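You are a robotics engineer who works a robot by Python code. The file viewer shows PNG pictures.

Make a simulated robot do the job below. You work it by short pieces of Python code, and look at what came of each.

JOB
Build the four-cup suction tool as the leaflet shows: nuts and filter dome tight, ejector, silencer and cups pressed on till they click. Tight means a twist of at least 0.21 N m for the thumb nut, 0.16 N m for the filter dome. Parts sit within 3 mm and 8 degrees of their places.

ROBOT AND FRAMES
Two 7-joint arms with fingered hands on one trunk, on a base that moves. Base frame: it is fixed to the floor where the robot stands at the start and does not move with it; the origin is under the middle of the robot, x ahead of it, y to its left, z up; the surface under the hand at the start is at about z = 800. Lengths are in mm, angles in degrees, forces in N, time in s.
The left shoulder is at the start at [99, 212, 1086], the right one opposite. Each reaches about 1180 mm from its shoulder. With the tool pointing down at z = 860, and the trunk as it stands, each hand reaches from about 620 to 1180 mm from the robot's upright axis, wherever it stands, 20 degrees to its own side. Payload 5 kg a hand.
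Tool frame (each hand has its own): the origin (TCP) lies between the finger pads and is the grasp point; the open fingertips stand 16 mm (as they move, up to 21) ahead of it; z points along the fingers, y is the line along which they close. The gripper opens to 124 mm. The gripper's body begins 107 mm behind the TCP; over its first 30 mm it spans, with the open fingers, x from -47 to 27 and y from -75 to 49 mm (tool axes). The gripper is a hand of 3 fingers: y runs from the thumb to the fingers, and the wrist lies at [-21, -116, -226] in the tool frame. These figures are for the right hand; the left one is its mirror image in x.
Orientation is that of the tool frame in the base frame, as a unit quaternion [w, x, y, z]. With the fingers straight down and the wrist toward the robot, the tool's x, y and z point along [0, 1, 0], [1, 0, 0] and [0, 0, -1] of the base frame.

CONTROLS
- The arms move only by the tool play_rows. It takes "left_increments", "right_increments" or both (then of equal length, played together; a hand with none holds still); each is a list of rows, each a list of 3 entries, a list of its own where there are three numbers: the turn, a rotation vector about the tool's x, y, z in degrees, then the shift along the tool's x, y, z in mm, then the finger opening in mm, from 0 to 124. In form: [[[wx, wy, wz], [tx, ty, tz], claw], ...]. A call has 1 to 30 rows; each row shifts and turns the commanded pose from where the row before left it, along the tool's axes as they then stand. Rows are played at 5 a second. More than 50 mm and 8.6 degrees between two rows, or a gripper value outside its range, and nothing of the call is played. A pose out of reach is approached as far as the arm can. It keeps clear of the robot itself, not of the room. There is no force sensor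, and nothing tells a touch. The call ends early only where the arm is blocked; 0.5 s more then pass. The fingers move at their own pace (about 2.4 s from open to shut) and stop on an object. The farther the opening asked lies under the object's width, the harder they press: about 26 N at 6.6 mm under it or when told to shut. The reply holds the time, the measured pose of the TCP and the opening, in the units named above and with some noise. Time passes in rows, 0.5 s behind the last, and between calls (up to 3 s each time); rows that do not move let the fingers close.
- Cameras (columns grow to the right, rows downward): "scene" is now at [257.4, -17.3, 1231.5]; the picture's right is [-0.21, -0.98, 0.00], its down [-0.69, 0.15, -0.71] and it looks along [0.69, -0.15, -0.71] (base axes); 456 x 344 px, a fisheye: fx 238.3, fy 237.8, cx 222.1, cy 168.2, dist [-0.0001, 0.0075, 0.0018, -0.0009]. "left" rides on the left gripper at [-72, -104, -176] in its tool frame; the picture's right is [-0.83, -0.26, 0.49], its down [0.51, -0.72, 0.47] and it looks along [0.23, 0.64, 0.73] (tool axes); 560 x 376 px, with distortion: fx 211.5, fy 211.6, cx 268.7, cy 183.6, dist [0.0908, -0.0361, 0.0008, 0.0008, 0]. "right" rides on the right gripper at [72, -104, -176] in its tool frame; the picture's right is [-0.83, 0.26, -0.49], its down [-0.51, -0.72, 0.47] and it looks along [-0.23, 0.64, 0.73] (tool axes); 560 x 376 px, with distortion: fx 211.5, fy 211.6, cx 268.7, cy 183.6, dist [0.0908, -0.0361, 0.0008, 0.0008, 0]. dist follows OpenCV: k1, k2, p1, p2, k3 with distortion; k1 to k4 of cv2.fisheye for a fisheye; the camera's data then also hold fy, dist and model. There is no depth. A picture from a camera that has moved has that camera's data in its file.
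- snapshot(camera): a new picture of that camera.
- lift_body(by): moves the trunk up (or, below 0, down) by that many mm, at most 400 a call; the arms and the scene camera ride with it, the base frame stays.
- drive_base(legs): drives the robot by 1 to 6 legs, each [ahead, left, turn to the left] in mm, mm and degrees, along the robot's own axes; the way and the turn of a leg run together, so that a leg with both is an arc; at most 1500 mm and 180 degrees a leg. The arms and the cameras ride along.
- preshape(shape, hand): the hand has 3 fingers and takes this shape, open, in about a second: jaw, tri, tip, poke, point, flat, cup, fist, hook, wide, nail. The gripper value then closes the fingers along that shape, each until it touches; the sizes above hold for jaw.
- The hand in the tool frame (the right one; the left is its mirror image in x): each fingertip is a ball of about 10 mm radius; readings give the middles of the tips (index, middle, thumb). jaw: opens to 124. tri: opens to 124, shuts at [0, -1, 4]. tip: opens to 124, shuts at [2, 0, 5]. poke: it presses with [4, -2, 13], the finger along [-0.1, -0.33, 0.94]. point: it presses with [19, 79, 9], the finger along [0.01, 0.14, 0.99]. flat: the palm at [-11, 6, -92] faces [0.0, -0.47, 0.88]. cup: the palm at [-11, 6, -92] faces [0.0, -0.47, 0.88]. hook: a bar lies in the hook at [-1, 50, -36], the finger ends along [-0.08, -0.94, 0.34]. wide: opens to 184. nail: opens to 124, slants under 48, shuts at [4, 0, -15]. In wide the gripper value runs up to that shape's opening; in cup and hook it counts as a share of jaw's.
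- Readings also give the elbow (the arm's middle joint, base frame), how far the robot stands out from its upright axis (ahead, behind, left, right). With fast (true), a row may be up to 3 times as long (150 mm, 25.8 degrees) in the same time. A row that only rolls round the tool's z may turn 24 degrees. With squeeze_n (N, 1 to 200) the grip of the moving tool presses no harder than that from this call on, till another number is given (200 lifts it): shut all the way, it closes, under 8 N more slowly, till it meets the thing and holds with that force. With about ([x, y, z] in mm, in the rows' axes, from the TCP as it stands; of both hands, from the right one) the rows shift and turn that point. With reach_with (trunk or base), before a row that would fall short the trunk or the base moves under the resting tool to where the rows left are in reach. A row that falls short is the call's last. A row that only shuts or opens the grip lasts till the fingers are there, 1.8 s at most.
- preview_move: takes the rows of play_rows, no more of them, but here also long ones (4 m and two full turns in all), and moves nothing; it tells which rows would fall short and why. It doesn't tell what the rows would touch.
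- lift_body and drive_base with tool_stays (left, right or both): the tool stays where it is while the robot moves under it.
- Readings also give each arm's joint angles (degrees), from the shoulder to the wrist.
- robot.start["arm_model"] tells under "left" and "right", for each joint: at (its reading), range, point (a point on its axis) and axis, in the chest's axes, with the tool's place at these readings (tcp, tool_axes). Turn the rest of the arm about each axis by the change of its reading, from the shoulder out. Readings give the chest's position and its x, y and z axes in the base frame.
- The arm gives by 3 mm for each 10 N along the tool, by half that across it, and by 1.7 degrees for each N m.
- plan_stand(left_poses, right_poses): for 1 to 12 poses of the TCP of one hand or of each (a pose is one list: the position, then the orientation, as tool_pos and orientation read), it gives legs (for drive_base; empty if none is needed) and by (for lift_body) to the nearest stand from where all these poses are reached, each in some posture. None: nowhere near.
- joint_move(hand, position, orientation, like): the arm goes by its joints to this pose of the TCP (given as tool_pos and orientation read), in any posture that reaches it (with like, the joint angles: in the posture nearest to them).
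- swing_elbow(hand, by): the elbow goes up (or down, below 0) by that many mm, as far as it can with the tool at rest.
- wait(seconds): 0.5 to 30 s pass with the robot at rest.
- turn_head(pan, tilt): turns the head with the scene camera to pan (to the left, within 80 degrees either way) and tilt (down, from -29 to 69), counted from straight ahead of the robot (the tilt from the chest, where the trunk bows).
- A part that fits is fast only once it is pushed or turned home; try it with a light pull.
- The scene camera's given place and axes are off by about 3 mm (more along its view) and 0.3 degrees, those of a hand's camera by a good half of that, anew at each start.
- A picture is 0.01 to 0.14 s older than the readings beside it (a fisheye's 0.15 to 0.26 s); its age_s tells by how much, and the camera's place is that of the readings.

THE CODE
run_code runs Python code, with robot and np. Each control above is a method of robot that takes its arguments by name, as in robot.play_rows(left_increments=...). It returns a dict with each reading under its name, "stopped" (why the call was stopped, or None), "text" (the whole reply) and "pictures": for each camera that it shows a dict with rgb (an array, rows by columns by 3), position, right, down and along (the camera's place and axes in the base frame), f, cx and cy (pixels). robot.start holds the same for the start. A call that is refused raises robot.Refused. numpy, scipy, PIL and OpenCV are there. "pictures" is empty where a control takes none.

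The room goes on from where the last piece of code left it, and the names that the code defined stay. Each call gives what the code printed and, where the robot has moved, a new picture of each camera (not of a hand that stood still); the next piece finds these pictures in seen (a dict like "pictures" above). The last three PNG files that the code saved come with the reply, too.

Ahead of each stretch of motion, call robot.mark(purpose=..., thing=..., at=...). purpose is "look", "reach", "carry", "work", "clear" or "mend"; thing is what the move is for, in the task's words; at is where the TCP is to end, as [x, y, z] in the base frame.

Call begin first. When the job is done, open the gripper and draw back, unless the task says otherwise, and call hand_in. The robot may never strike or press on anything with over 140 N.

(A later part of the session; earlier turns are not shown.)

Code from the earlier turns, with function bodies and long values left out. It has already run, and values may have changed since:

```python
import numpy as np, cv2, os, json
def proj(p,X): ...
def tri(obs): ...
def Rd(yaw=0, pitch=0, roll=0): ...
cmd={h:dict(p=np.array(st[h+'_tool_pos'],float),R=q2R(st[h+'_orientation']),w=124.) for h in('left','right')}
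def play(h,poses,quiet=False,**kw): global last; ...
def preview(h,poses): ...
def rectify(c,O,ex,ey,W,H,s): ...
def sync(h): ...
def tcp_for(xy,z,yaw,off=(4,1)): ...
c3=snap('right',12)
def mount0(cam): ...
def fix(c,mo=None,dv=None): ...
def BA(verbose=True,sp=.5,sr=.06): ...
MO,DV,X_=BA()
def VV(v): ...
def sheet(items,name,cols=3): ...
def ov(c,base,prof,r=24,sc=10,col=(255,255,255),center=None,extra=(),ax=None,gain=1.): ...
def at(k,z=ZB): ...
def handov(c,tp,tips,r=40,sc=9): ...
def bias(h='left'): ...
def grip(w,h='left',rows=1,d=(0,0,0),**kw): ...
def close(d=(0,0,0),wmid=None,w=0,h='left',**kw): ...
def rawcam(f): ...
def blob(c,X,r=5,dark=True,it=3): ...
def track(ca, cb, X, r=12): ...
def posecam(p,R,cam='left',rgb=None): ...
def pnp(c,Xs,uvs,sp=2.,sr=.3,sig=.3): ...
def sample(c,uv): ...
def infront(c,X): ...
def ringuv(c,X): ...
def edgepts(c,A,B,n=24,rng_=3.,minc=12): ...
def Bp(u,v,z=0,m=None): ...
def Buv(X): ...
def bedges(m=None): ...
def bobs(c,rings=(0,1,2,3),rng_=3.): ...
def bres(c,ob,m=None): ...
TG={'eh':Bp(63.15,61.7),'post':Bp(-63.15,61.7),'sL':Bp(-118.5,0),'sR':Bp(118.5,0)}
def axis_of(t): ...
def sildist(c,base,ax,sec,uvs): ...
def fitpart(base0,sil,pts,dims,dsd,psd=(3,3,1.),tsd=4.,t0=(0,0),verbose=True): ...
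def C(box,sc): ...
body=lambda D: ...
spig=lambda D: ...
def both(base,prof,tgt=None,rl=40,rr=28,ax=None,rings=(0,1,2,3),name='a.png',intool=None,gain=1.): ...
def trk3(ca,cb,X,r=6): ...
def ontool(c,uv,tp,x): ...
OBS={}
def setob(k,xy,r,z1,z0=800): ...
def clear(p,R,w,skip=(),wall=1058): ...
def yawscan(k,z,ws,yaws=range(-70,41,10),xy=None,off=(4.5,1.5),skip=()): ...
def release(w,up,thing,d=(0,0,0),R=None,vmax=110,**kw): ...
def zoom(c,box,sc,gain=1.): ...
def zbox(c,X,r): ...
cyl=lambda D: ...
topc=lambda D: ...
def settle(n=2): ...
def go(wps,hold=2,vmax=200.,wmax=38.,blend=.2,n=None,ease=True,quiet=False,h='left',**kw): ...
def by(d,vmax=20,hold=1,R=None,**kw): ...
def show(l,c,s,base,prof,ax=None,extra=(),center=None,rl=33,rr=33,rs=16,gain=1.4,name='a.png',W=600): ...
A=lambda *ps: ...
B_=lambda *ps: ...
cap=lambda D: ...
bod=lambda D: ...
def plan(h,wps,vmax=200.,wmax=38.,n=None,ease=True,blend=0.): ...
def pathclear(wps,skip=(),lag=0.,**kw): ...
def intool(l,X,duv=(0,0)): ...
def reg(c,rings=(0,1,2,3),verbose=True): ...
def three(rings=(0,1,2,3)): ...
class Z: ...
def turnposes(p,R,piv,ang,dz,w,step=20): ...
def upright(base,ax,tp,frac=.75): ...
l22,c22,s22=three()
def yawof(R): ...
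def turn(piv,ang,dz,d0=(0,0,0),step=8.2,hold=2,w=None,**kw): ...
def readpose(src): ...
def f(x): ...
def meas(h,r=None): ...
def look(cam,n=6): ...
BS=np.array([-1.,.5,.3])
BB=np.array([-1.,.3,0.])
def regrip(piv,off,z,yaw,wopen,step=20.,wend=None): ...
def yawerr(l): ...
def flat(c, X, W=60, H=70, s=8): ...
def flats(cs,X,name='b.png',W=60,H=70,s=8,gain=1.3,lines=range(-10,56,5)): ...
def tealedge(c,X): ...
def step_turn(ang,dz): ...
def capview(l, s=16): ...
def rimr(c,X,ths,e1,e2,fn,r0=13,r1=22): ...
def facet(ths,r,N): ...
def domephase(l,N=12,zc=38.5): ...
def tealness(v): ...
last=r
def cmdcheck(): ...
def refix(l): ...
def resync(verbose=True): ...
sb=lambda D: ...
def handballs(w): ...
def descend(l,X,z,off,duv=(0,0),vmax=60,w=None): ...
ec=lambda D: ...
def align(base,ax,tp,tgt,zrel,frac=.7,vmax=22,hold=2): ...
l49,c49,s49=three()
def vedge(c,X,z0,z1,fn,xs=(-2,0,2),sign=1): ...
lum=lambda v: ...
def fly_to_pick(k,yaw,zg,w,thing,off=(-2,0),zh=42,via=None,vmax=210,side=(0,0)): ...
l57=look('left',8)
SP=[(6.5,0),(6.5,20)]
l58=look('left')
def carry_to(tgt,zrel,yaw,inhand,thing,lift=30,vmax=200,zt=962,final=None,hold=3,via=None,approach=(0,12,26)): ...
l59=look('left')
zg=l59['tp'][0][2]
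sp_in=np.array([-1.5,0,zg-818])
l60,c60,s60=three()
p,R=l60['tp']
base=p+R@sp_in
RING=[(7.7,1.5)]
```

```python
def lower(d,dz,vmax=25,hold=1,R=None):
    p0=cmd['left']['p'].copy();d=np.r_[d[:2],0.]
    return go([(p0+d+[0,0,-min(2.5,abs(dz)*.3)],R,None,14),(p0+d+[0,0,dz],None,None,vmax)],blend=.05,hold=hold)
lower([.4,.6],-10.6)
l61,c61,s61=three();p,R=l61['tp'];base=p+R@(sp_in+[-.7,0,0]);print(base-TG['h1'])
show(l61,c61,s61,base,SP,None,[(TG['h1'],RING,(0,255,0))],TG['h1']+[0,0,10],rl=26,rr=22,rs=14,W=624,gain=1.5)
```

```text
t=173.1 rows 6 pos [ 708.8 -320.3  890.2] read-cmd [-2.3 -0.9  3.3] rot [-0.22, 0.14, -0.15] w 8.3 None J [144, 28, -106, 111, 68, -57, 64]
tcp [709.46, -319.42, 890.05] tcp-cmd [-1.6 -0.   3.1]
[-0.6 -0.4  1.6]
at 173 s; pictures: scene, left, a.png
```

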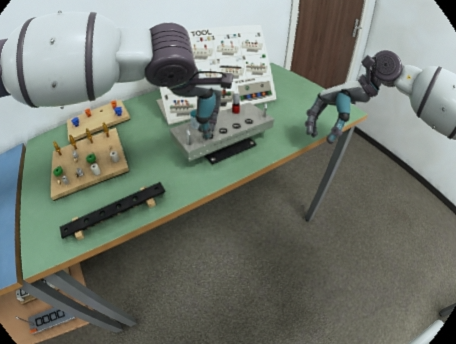

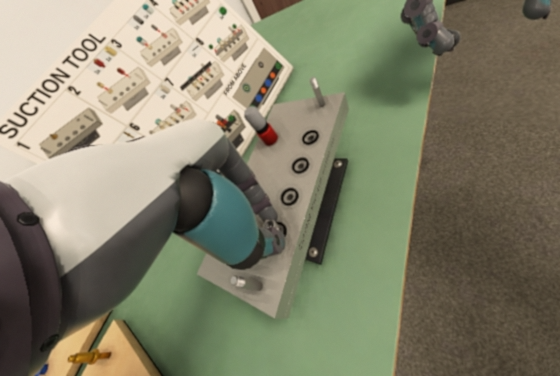

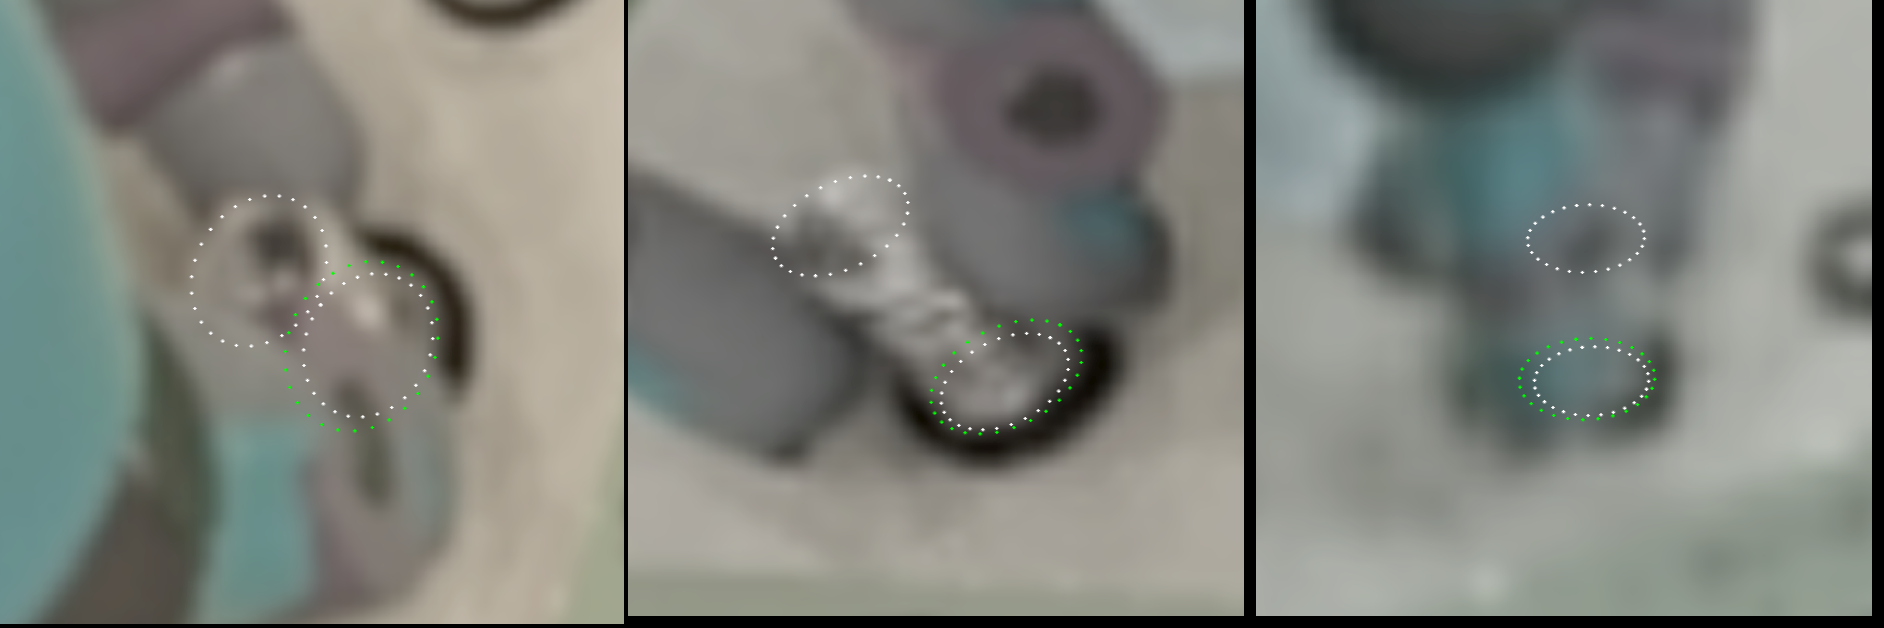

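```python
release(24,36,'spring',d=(0,0,1.2));resync(False)
l62,c62,s62=three((1,2,3))
show(l62,c62,s62,TG['h1'],SP,None,[(TG['h1'],RING,(0,255,0))],TG['h1']+[0,0,10],rl=22,rr=22,rs=12,W=624,gain=1.2)
```

```text
released t 175.8 [ 710.9 -320.1  925.9] 22.8 None
tcp [711.44, -318.49, 925.23] tcp-cmd [0.8 0.7 0.3]
at 176 s; pictures: scene, left, a.png
```

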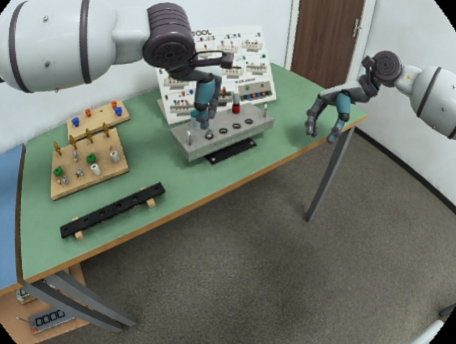

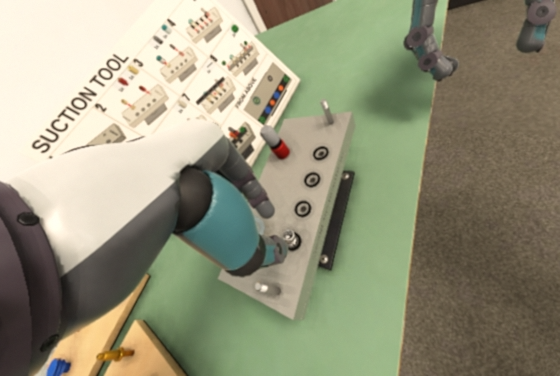

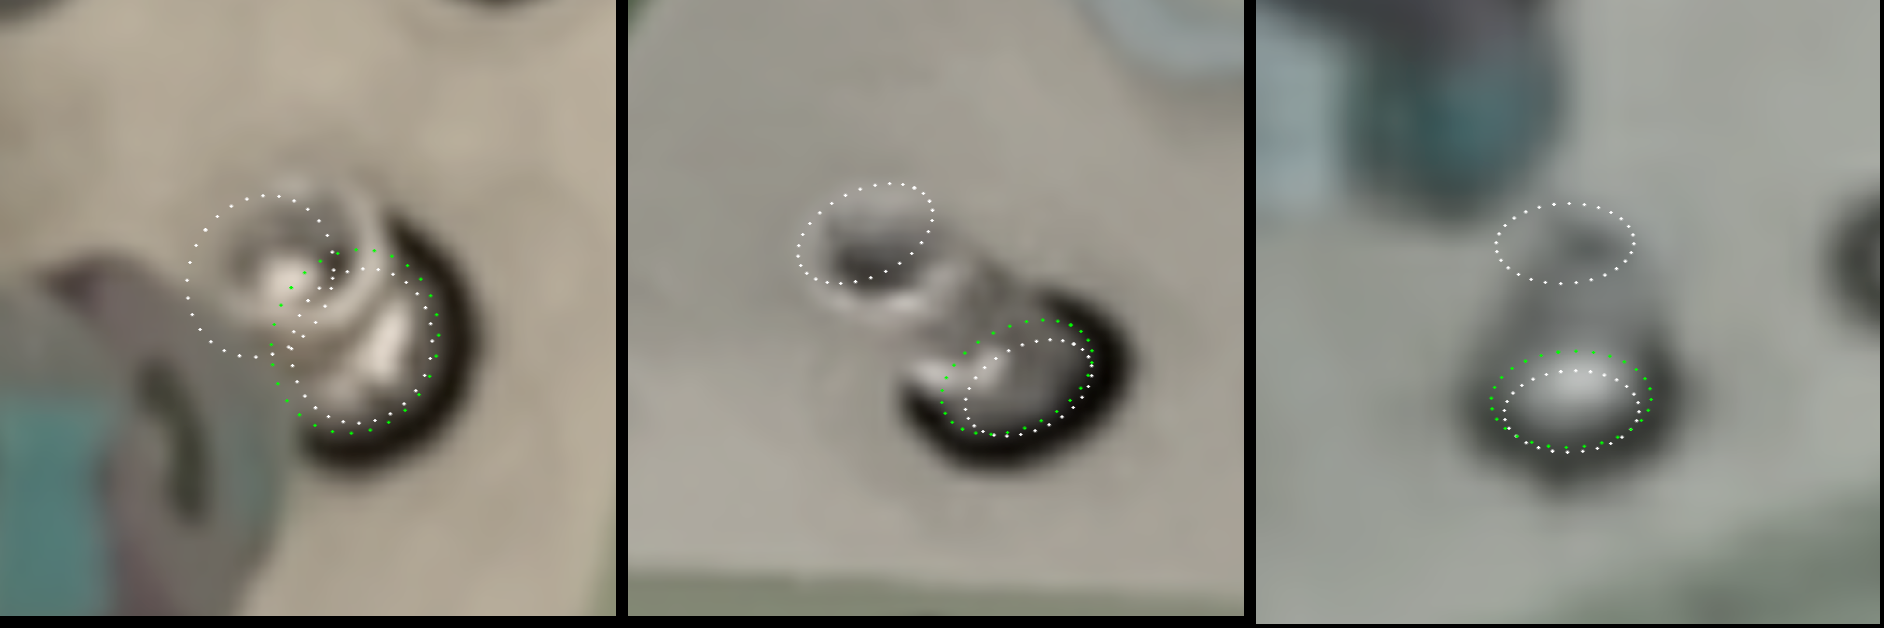

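```python
def unsheet(c,X,r,W,i,xy,off):
    sc=W//(2*r);uv=proj(c,np.array(X,float));u,v=int(round(uv[0])),int(round(uv[1]))
    return np.array([(xy[0]-i*off-(sc-1)/2)/sc-r+u,(xy[1]-(sc-1)/2)/sc-r+v])
Xc=TG['h1']+[0,0,10]
X,e=tri([(l62,unsheet(l62,Xc,22,624,0,(298,250),628)),(c62,unsheet(c62,Xc,22,624,1,(876,253),628))]);print(X-TG['h1'],e)
def flatsx(cs,X,name='b.png',W=36,H=40,s=14,gain=1.0,contrast=1.5):
    ims=[]
    for c,Xi in zip(cs,X):
        a=flat(c,Xi,W,H,s).astype(float);a=np.clip((a-a.mean())*contrast+140,0,255).astype(np.uint8)
        for zz in range(-5,31,5):
            y=int((H*.8-zz)*s);cv2.putText(a,str(zz),(2,y+4),0,.4,(255,255,255),1)
        for dx in(-6.5,0,6.5):
            for y in range(0,a.shape[0],14): cv2.circle(a,(int((W/2+dx)*s),y),1,(255,255,0),-1)
        ims.append(a)
    sheet(ims,name,len(ims))
flatsx([c60,c61,c62,s62],[TG['h1']]*4,W=32)
```

```text
[-1.6 -3.5 20.2] [0.03, 0.02]
at 176 s; pictures: b.png
```

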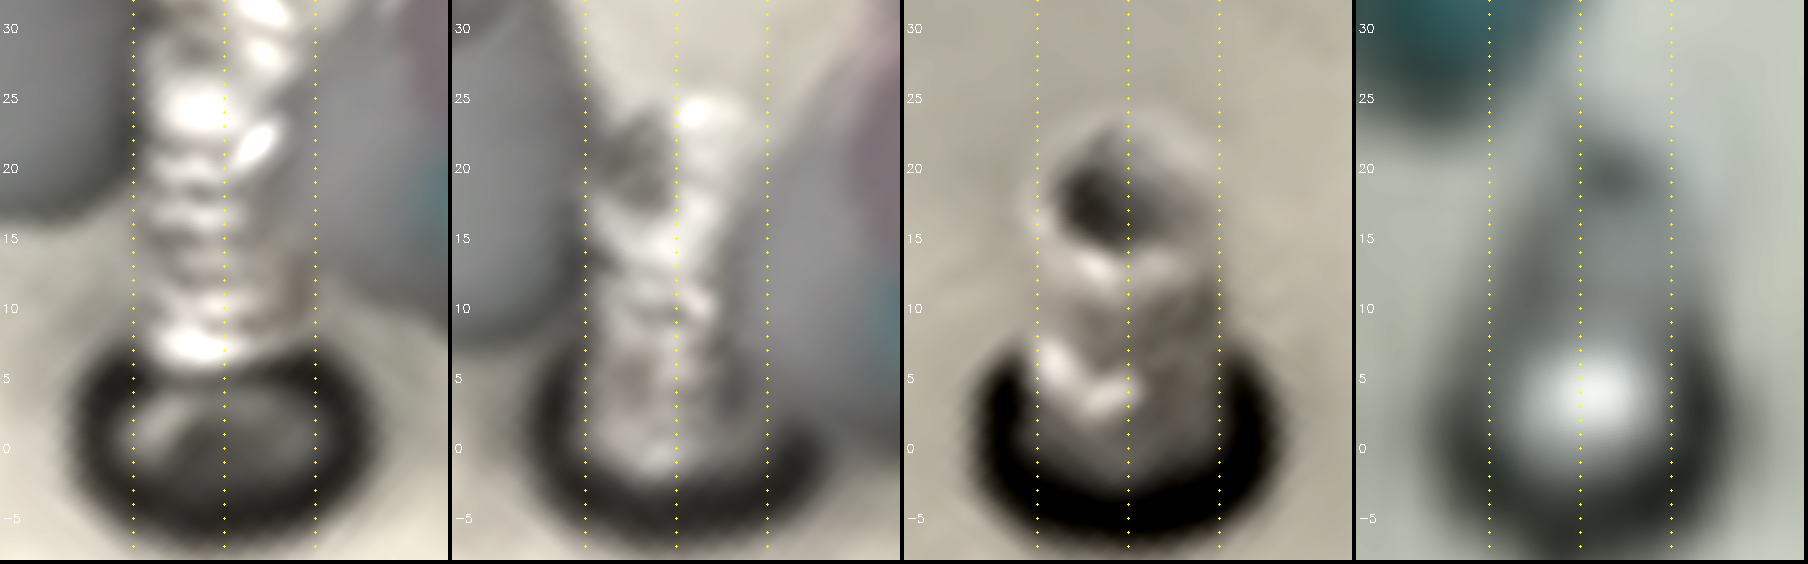

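```python
r=robot.wait(seconds=0.5);last=r
l63,c63,s63=three((1,2,3))
def flat2(c,X,z,W=36,s=16,contrast=1.4):
    a=rectify(c,np.array(X)+[W/2,W/2,z],np.array([0,-1.,0]),np.array([-1.,0,0]),W,W,s).astype(float);a=np.clip((a-a.mean())*contrast+140,0,255).astype(np.uint8)
    for r_ in(6.5,):
        for t in np.linspace(0,2*np.pi,28): cv2.circle(a,(int((W/2+r_*np.cos(t))*s),int((W/2+r_*np.sin(t))*s)),1,(255,255,0),-1)
    return a
sheet([flat2(l62,TG['h1'],19),flat2(l63,TG['h1'],19),flat2(l57,at('sp_b',818),19),flat2(c63,TG['h1'],19),flat2(l63,TG['h1'],1),flat2(c63,TG['h1'],1)],'a.png',3)
```

```text
tcp [711.61, -318.35, 925.66] tcp-cmd [1.  0.9 0.7]
at 176 s; pictures: scene, a.png
```

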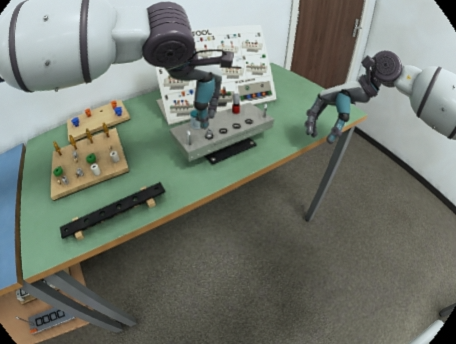

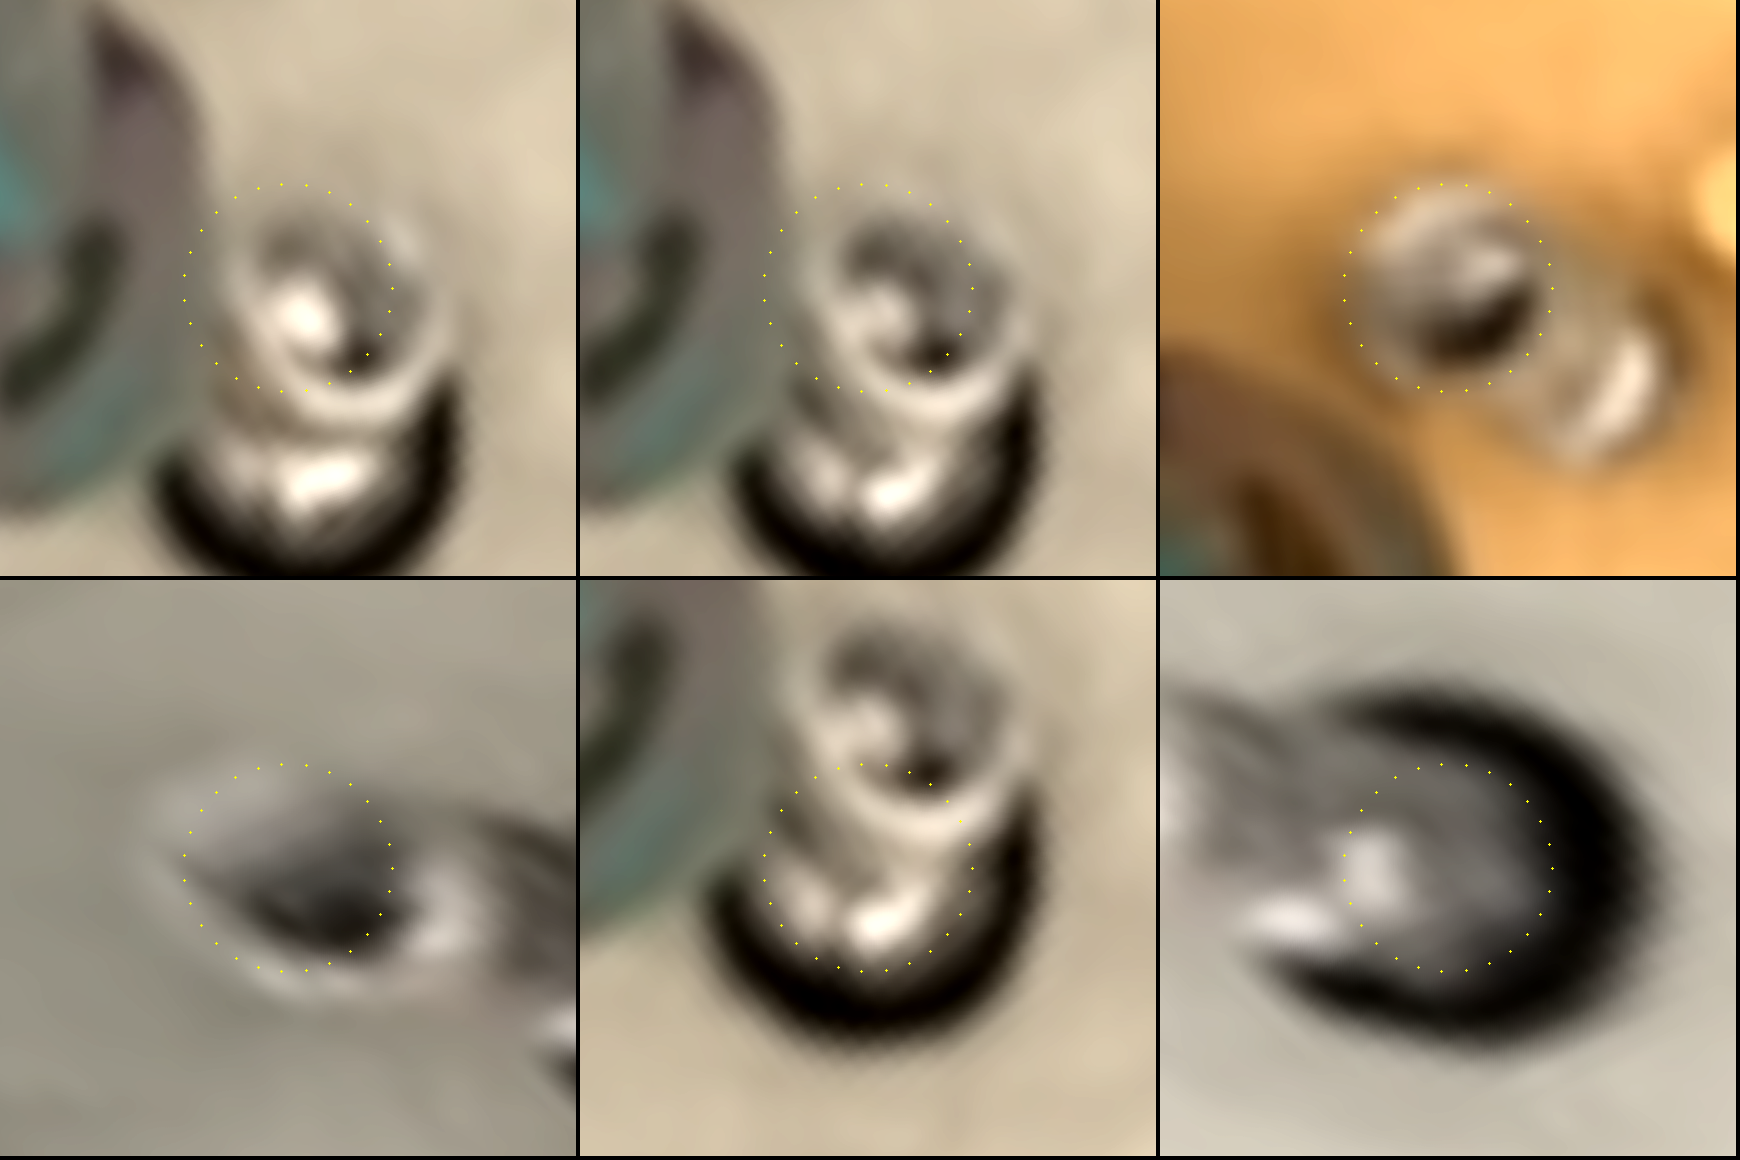

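```python
gp=TG['h1']+[-.8,-2.4,15.5]
robot.mark(purpose='mend',thing='spring (leans on the rim of its ring)',at=[709,-322,890])
descend(l63,gp,889.8,(-1.5,0),w=23)
close(squeeze_n=7)
by((0,0,3),vmax=12,hold=1)
l64,c64,s64=three((1,2,3));p,R=l64['tp'];print(last['left_fingertips'])
z=Z((l64,c64,s64),TG['h1']+[0,0,13],(22,19,12),W=624,gain=1.2)
```

```text
part in tool [-5.9 -0.6 41.7] shift [-2.6 -3.6  0. ] -35.9
t=177.8 rows 7 pos [ 708.4 -323.5  889.2] read-cmd [ 0.4 -0.6  0.2] rot [-0.18, 0.29, -0.15] w 21.8 None J [144, 28, -107, 111, 68, -57, 65]
t=179.1 closed pos [ 708.6 -323.5  889.2] bias [ 0.6 -0.6  0.2] w 8.6 tips [[-3.7, 13.0, 5.2], [11.5, -5.3, -62.2], [-0.5, -15.7, 2.5]] None
t=180.0 rows 4 pos [ 708.  -322.7  892.2] read-cmd [0.  0.2 0.2] rot [-0.18, 0.29, -0.15] w 7.7 None J [144, 28, -106, 111, 69, -57, 65]
tcp [708.02, -322.29, 891.16] tcp-cmd [ 0.   0.6 -0.9]
[[-3.1, 13.4, 6.2], [12.2, -4.4, -70.6], [-0.5, -15.7, 2.5]]
at 180 s; pictures: scene, left, b.png
```

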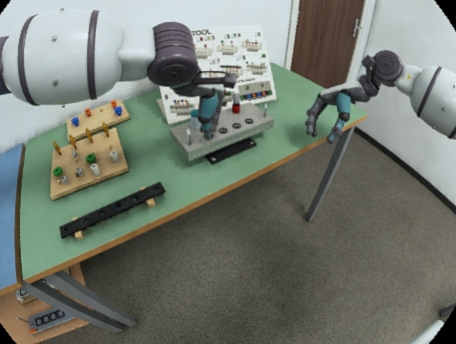

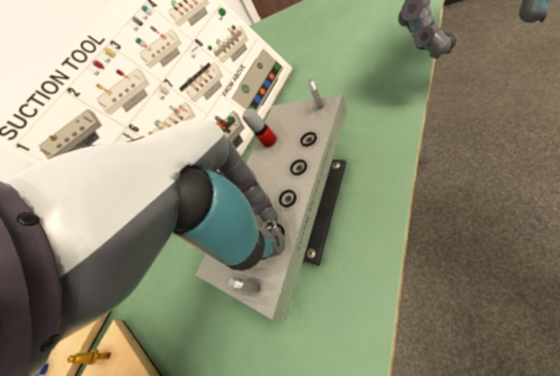

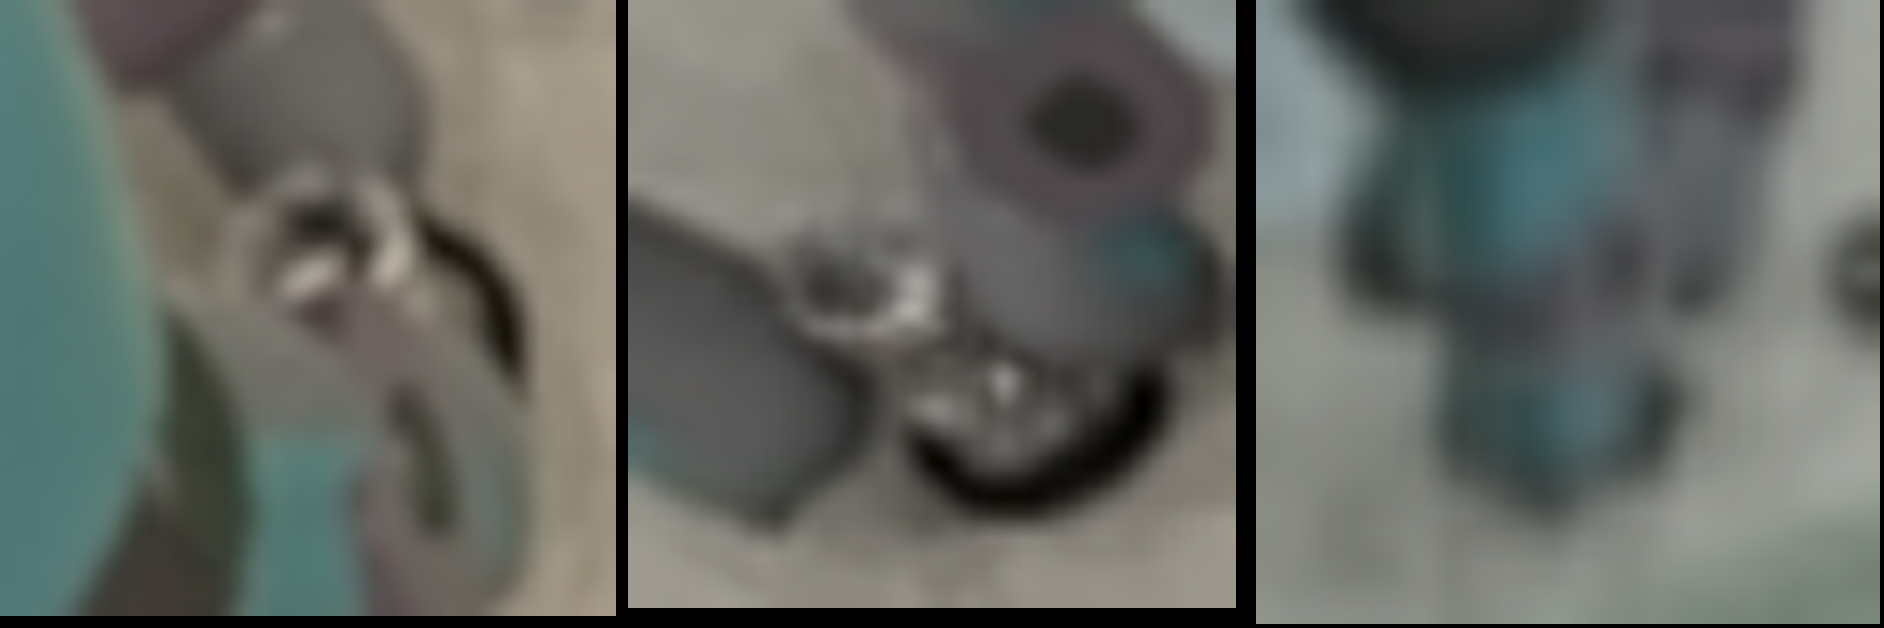

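```python
spc=lambda D:[(D['r'],0),(D['r'],D['h'])]
base,ax,D=fitpart(TG['h1']+[0,.7,3],[(c64,spc,z.R((912,420),(960,462),(1010,470),(1060,440)))],[(l64,lambda D:D['h']-1,z.L((322,252))[0]),(c64,lambda D:D['h']-1,z.R((858,278))[0])],dict(r=6.5,h=20),dict(r=.2,h=.4),psd=(2,1.2,.7),tsd=3,t0=(-3,-10))
p,R=l64['tp'];print('rel',base-TG['h1'],'top',base+ax*19-TG['h1'],'in tool',R.T@(base-p),R.T@(base+19*ax-p))
show(l64,c64,s64,base,SP,ax,[(TG['h1'],RING,(0,255,0))],TG['h1']+[0,0,12],rl=22,rr=19,rs=12,W=624,gain=1.2)
```

```text
base [707.73, -320.23, 871.72] tilt [ -5.3 -13.9] sd [0.47, 0.78, 0.4, 1.73, 2.35] {'r': 6.4, 'h': 19.8} res [-0.1  0.1 -0.  -0.5 -0.1  0.  -0.1 -0.2]
rel [-1.2  0.8  3.2] top [-2.9 -3.8 21.6] in tool [ 1.7 -1.2 19.4] [-3.1 -0.6  1.1]
at 180 s; pictures: a.png
```

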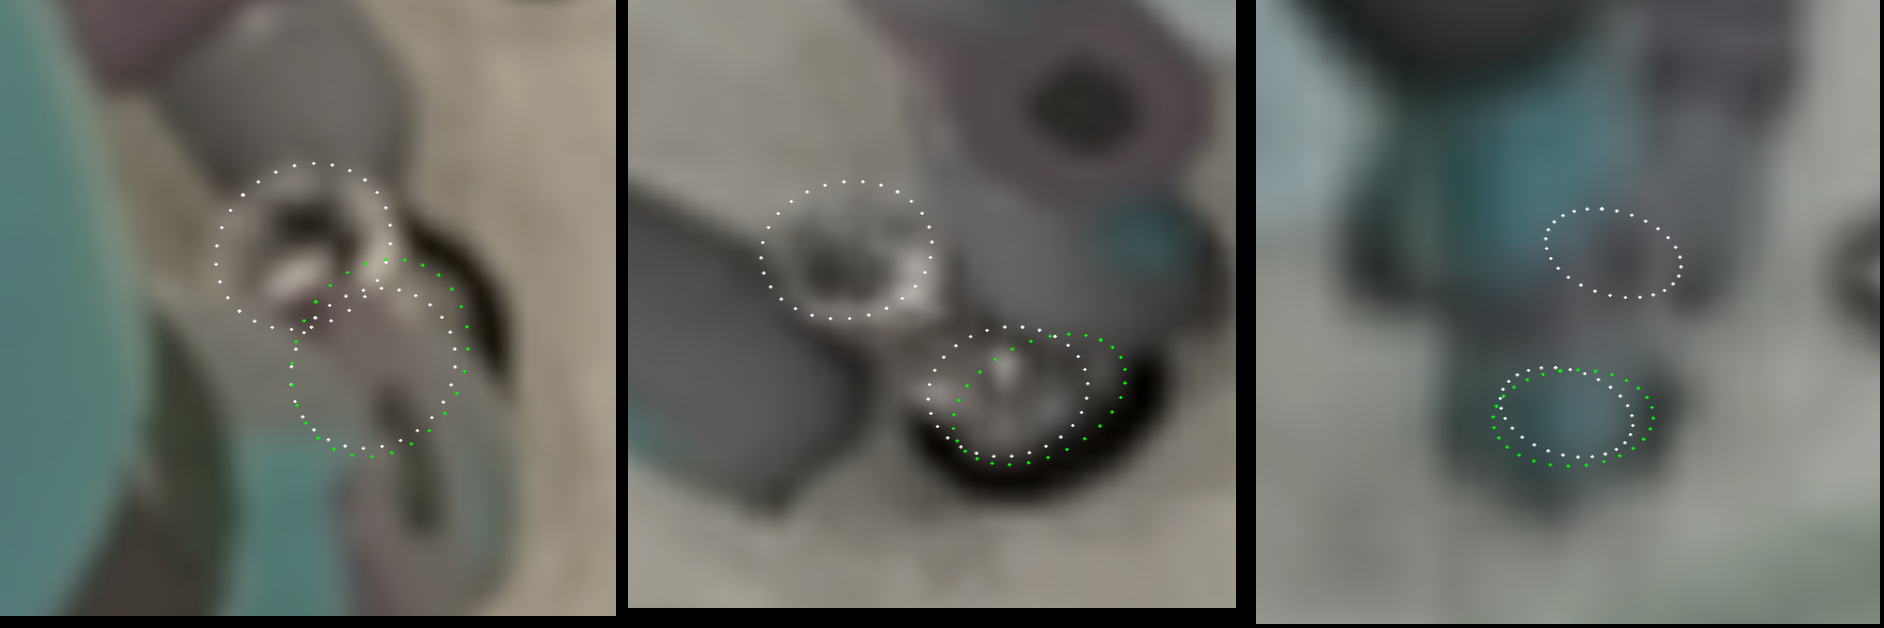

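```python
sp_in=R.T@(base-p);sp_ax=R.T@ax
align(base,ax,l64['tp'],TG['h1']+[0,-.2,0],3.3,frac=.85,hold=2)
l65,c65,s65=three((1,2,3));p,R=l65['tp'];base=p+R@sp_in;ax=R@sp_ax;print(base-TG['h1'],base+19*ax-TG['h1'])
show(l65,c65,s65,base,SP,ax,[(TG['h1'],RING,(0,255,0))],TG['h1']+[0,0,12],rl=22,rr=19,rs=12,W=624,gain=1.2)
```

```text
move [ 1.2 -1.   0.1]
t=181.3 rows 6 pos [ 710.7 -320.4  891.8] read-cmd [-0.  -0.5 -0.3] rot [-0.01, 0.26, -0.18] w 7.7 None J [140, 33, -103, 111, 72, -48, 63]
tcp [710.46, -319.7, 891.86] tcp-cmd [-0.2  0.2 -0.2]
[-0.3 -0.5  4. ] [-0.6 -1.3 22.9]
at 181 s; pictures: scene, left, a.png
```

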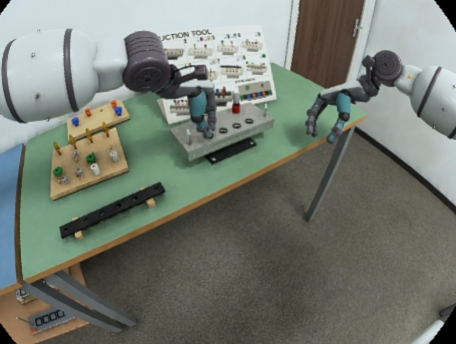

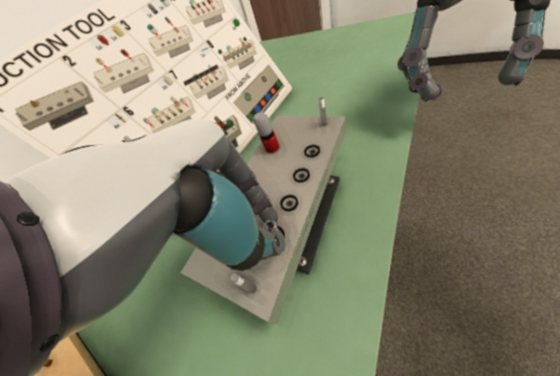

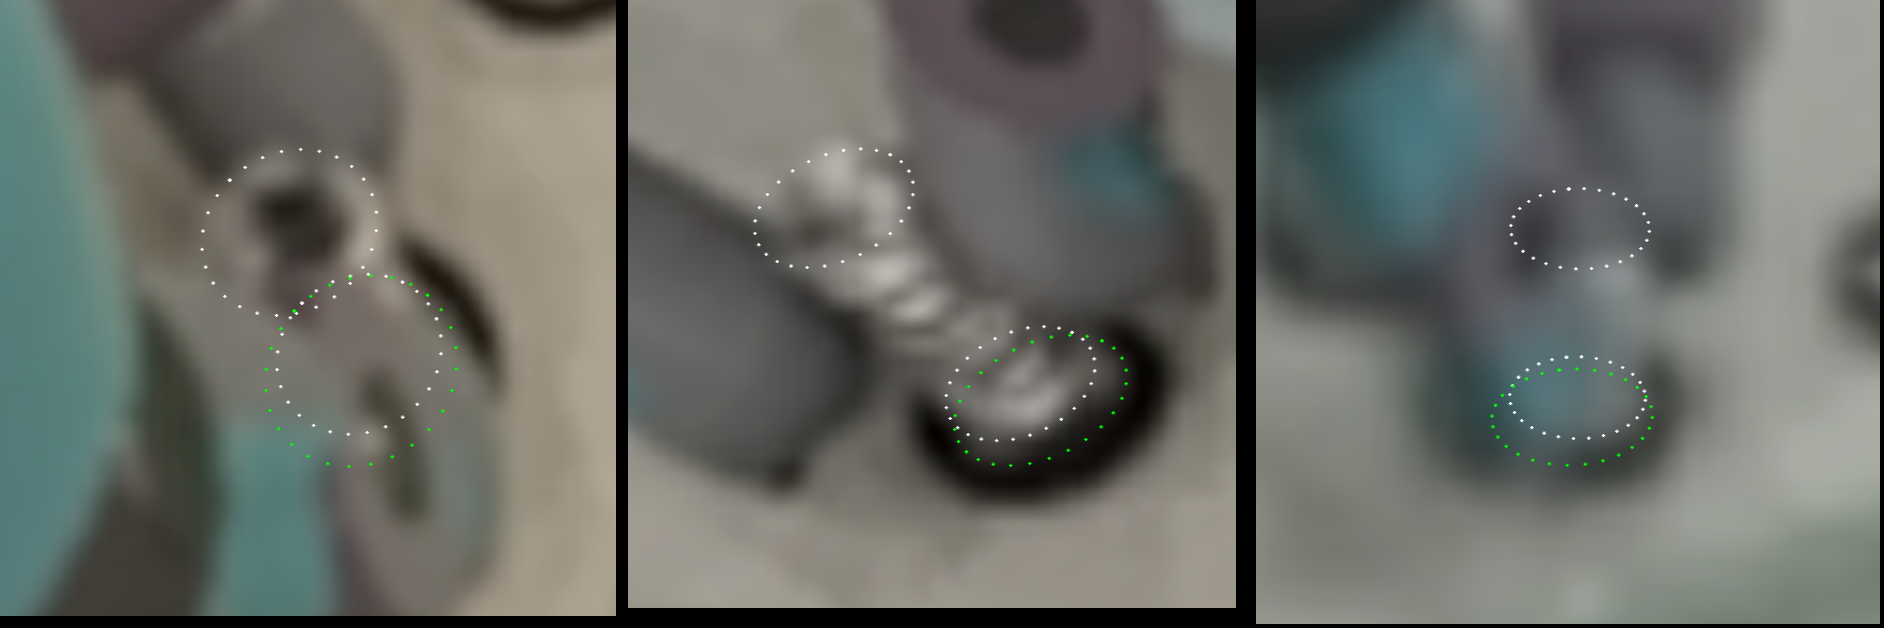

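```python
by((.2,.2,-4.6),vmax=10,hold=1)
l66,c66,s66=three((1,2,3));p,R=l66['tp'];base=p+R@sp_in;ax=R@sp_ax;print(base-TG['h1'],base+19*ax-TG['h1'])
show(l66,c66,s66,base,SP,ax,[(TG['h1'],RING,(0,255,0))],TG['h1']+[0,0,12],rl=22,rr=19,rs=12,W=624,gain=1.2)
```

```text
t=182.6 rows 6 pos [ 709.8 -320.9  889.4] read-cmd [-1.1 -1.2  1.9] rot [-0.01, 0.26, -0.18] w 7.5 None J [140, 33, -104, 111, 72, -48, 63]
tcp [710.14, -319.9, 889.18] tcp-cmd [-0.8 -0.2  1.7]
[-0.6 -0.8  1.3] [-0.9 -1.5 20.3]
at 183 s; pictures: scene, a.png
```

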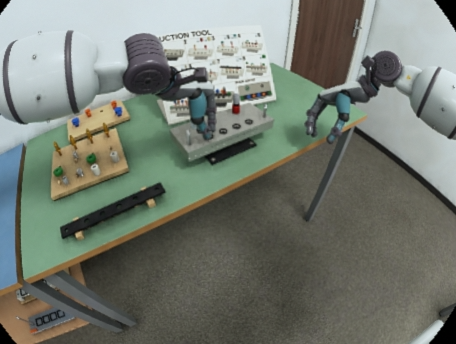

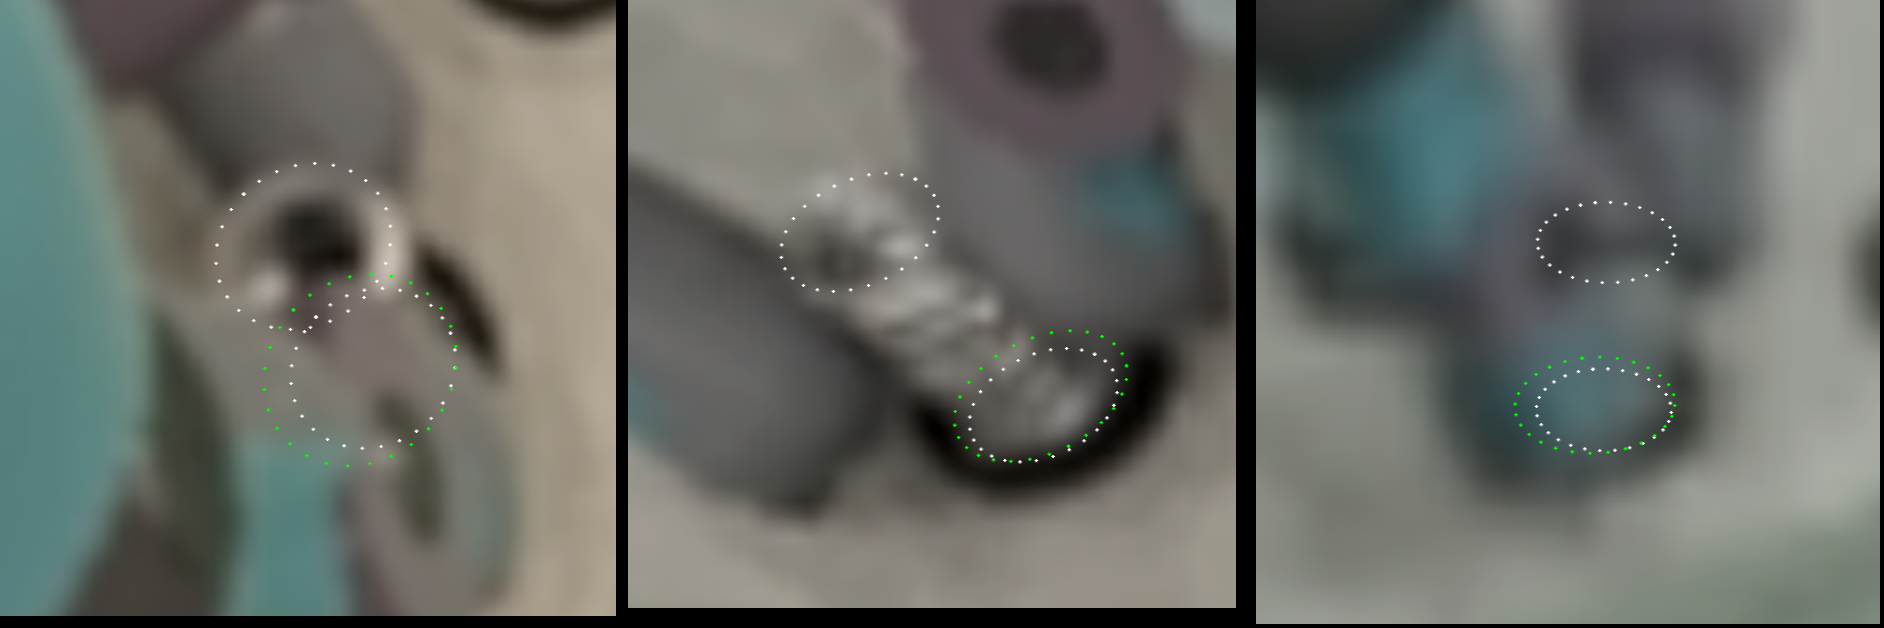

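```python
def release(w,up,thing,d=(0,0,0),R=None,vmax=110,soft=None,dxy=(0,0),**kw):
    p=cmd['left']['p']+np.array(d,float);Rc=cmd['left']['R'];w0=cmd['left']['w'];end=p+[dxy[0],dxy[1],up]
    robot.mark(purpose='clear',thing=thing,at=end.round().tolist())
    pre=([(p,Rc,w0)] if np.linalg.norm(d)>0 else [])+[(p,Rc,x) for x in (soft or [])]+[(p,Rc,w)]
    old=dict(cmd['left']);cmd['left'].update(p=p,w=w);poses=plan('left',[(p+[0,0,min(18,up*.5)],None,w,70),(end,R,w)],vmax=vmax,blend=.08);cmd['left'].update(old)
    t=preview('left',pre+poses);assert 'every row is in reach' in t,t
    r=play('left',pre+poses,quiet=True,**kw);resync(False);print('released t',r['time'],meas('left')[0],r['left_width'],r['stopped']);return r
release(24,38,'spring',d=(.4,.3,1.6),soft=[14],R=Rd(-24))
l67,c67,s67=three((1,2,3))
show(l67,c67,s67,TG['h1'],SP,None,[(TG['h1'],RING,(0,255,0))],TG['h1']+[0,0,10],rl=22,rr=22,rs=12,W=624,gain=1.2)
sheet([flat2(l67,TG['h1'],19),flat2(c67,TG['h1'],19)],'b.png',2)
```

```text
released t 185.8 [ 710.6 -319.4  927.6] 23.5 None
tcp [710.89, -318.97, 927.29] tcp-cmd [-0.1  0.7 -0.2]
at 186 s; pictures: scene, left, a.png, b.png
```

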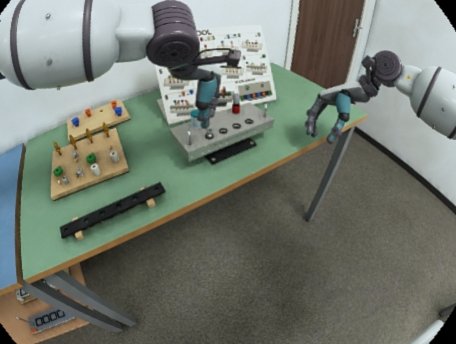

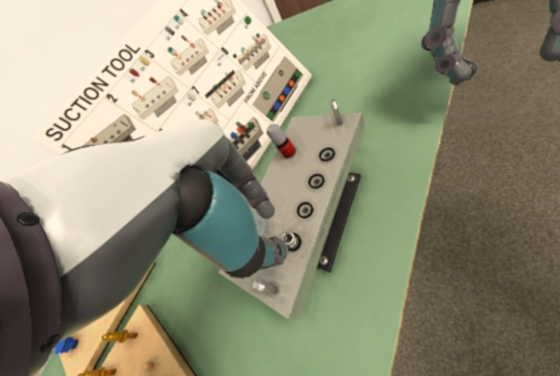

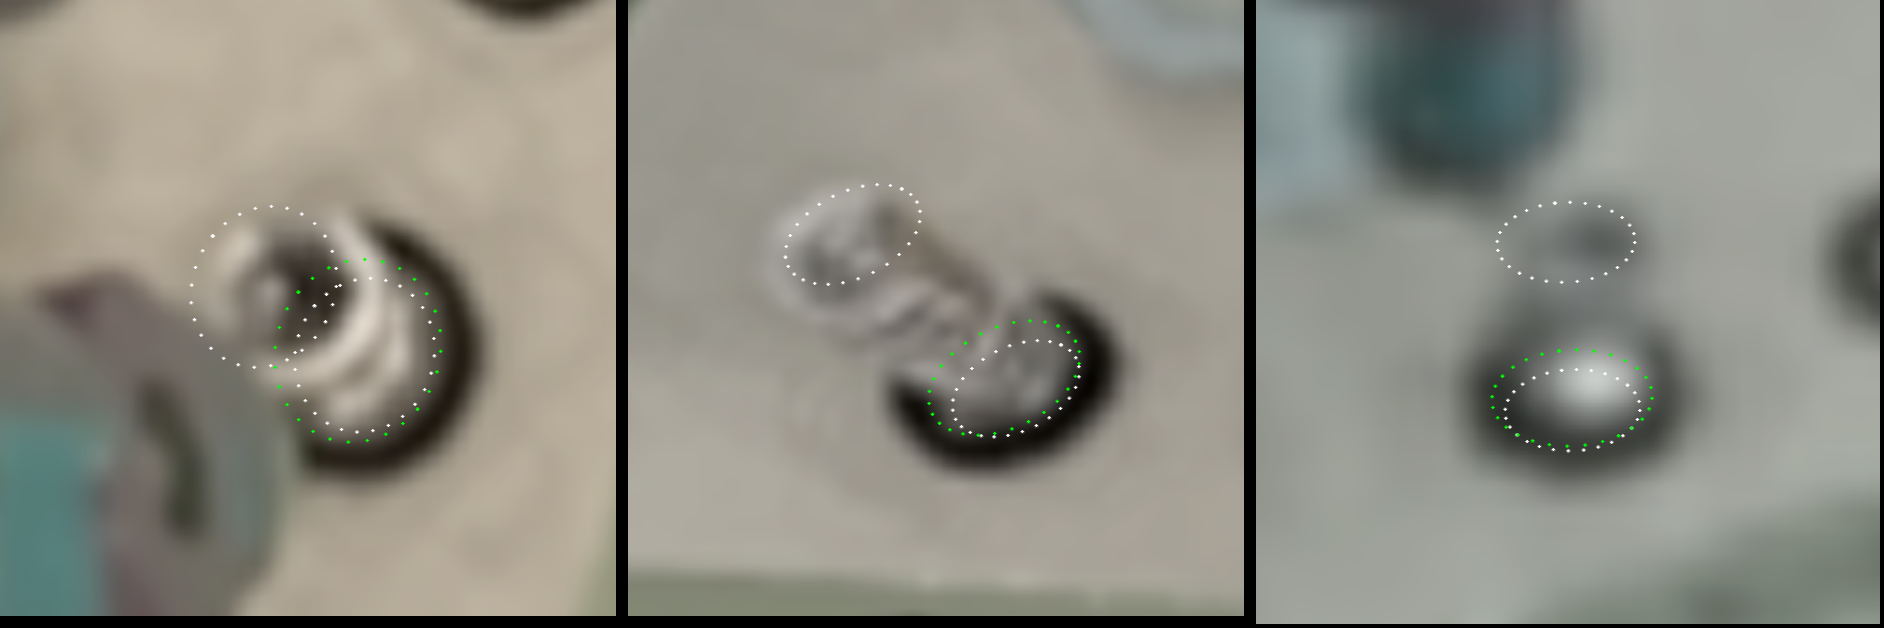

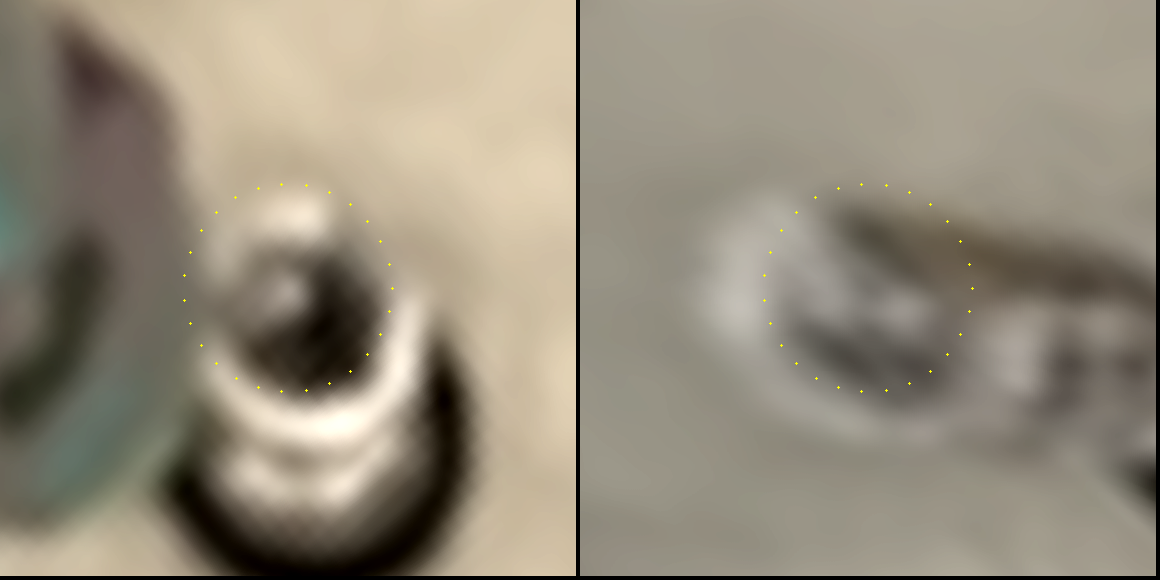

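```python
def flat3(c,X,z,W=28,s=20,contrast=1.3,rs=(4,6.5,8,11)):
    a=rectify(c,np.array(X)+[W/2,W/2,z],np.array([0,-1.,0]),np.array([-1.,0,0]),W,W,s).astype(float);a=np.clip((a-a.mean())*contrast+130,0,255).astype(np.uint8)
    for r_ in rs:
        for t in np.linspace(0,2*np.pi,17): cv2.circle(a,(int((W/2+r_*np.cos(t))*s),int((W/2+r_*np.sin(t))*s)),1,(255,255,0),-1)
    return a
sheet([flat3(l22,TG['h4'],0),flat3(l22,TG['h3'],0),flat3(l49,TG['h2'],0),flat3(c3 if False else VV('c3'),TG['h4'],0),flat3(l58,at('sp_d',818),19),flat3(l58,at('sp_c',818),19)],'a.png',3)
sheet([zoom(l22,zbox(l22,TG['h4'],28),11),zoom(VV('c1'),zbox(VV('c1'),TG['h4'],24),13),zoom(l58,zbox(l58,at('sp_d',828),20),15)],'b.png',3)
```

```text
at 186 s; pictures: a.png, b.png
```

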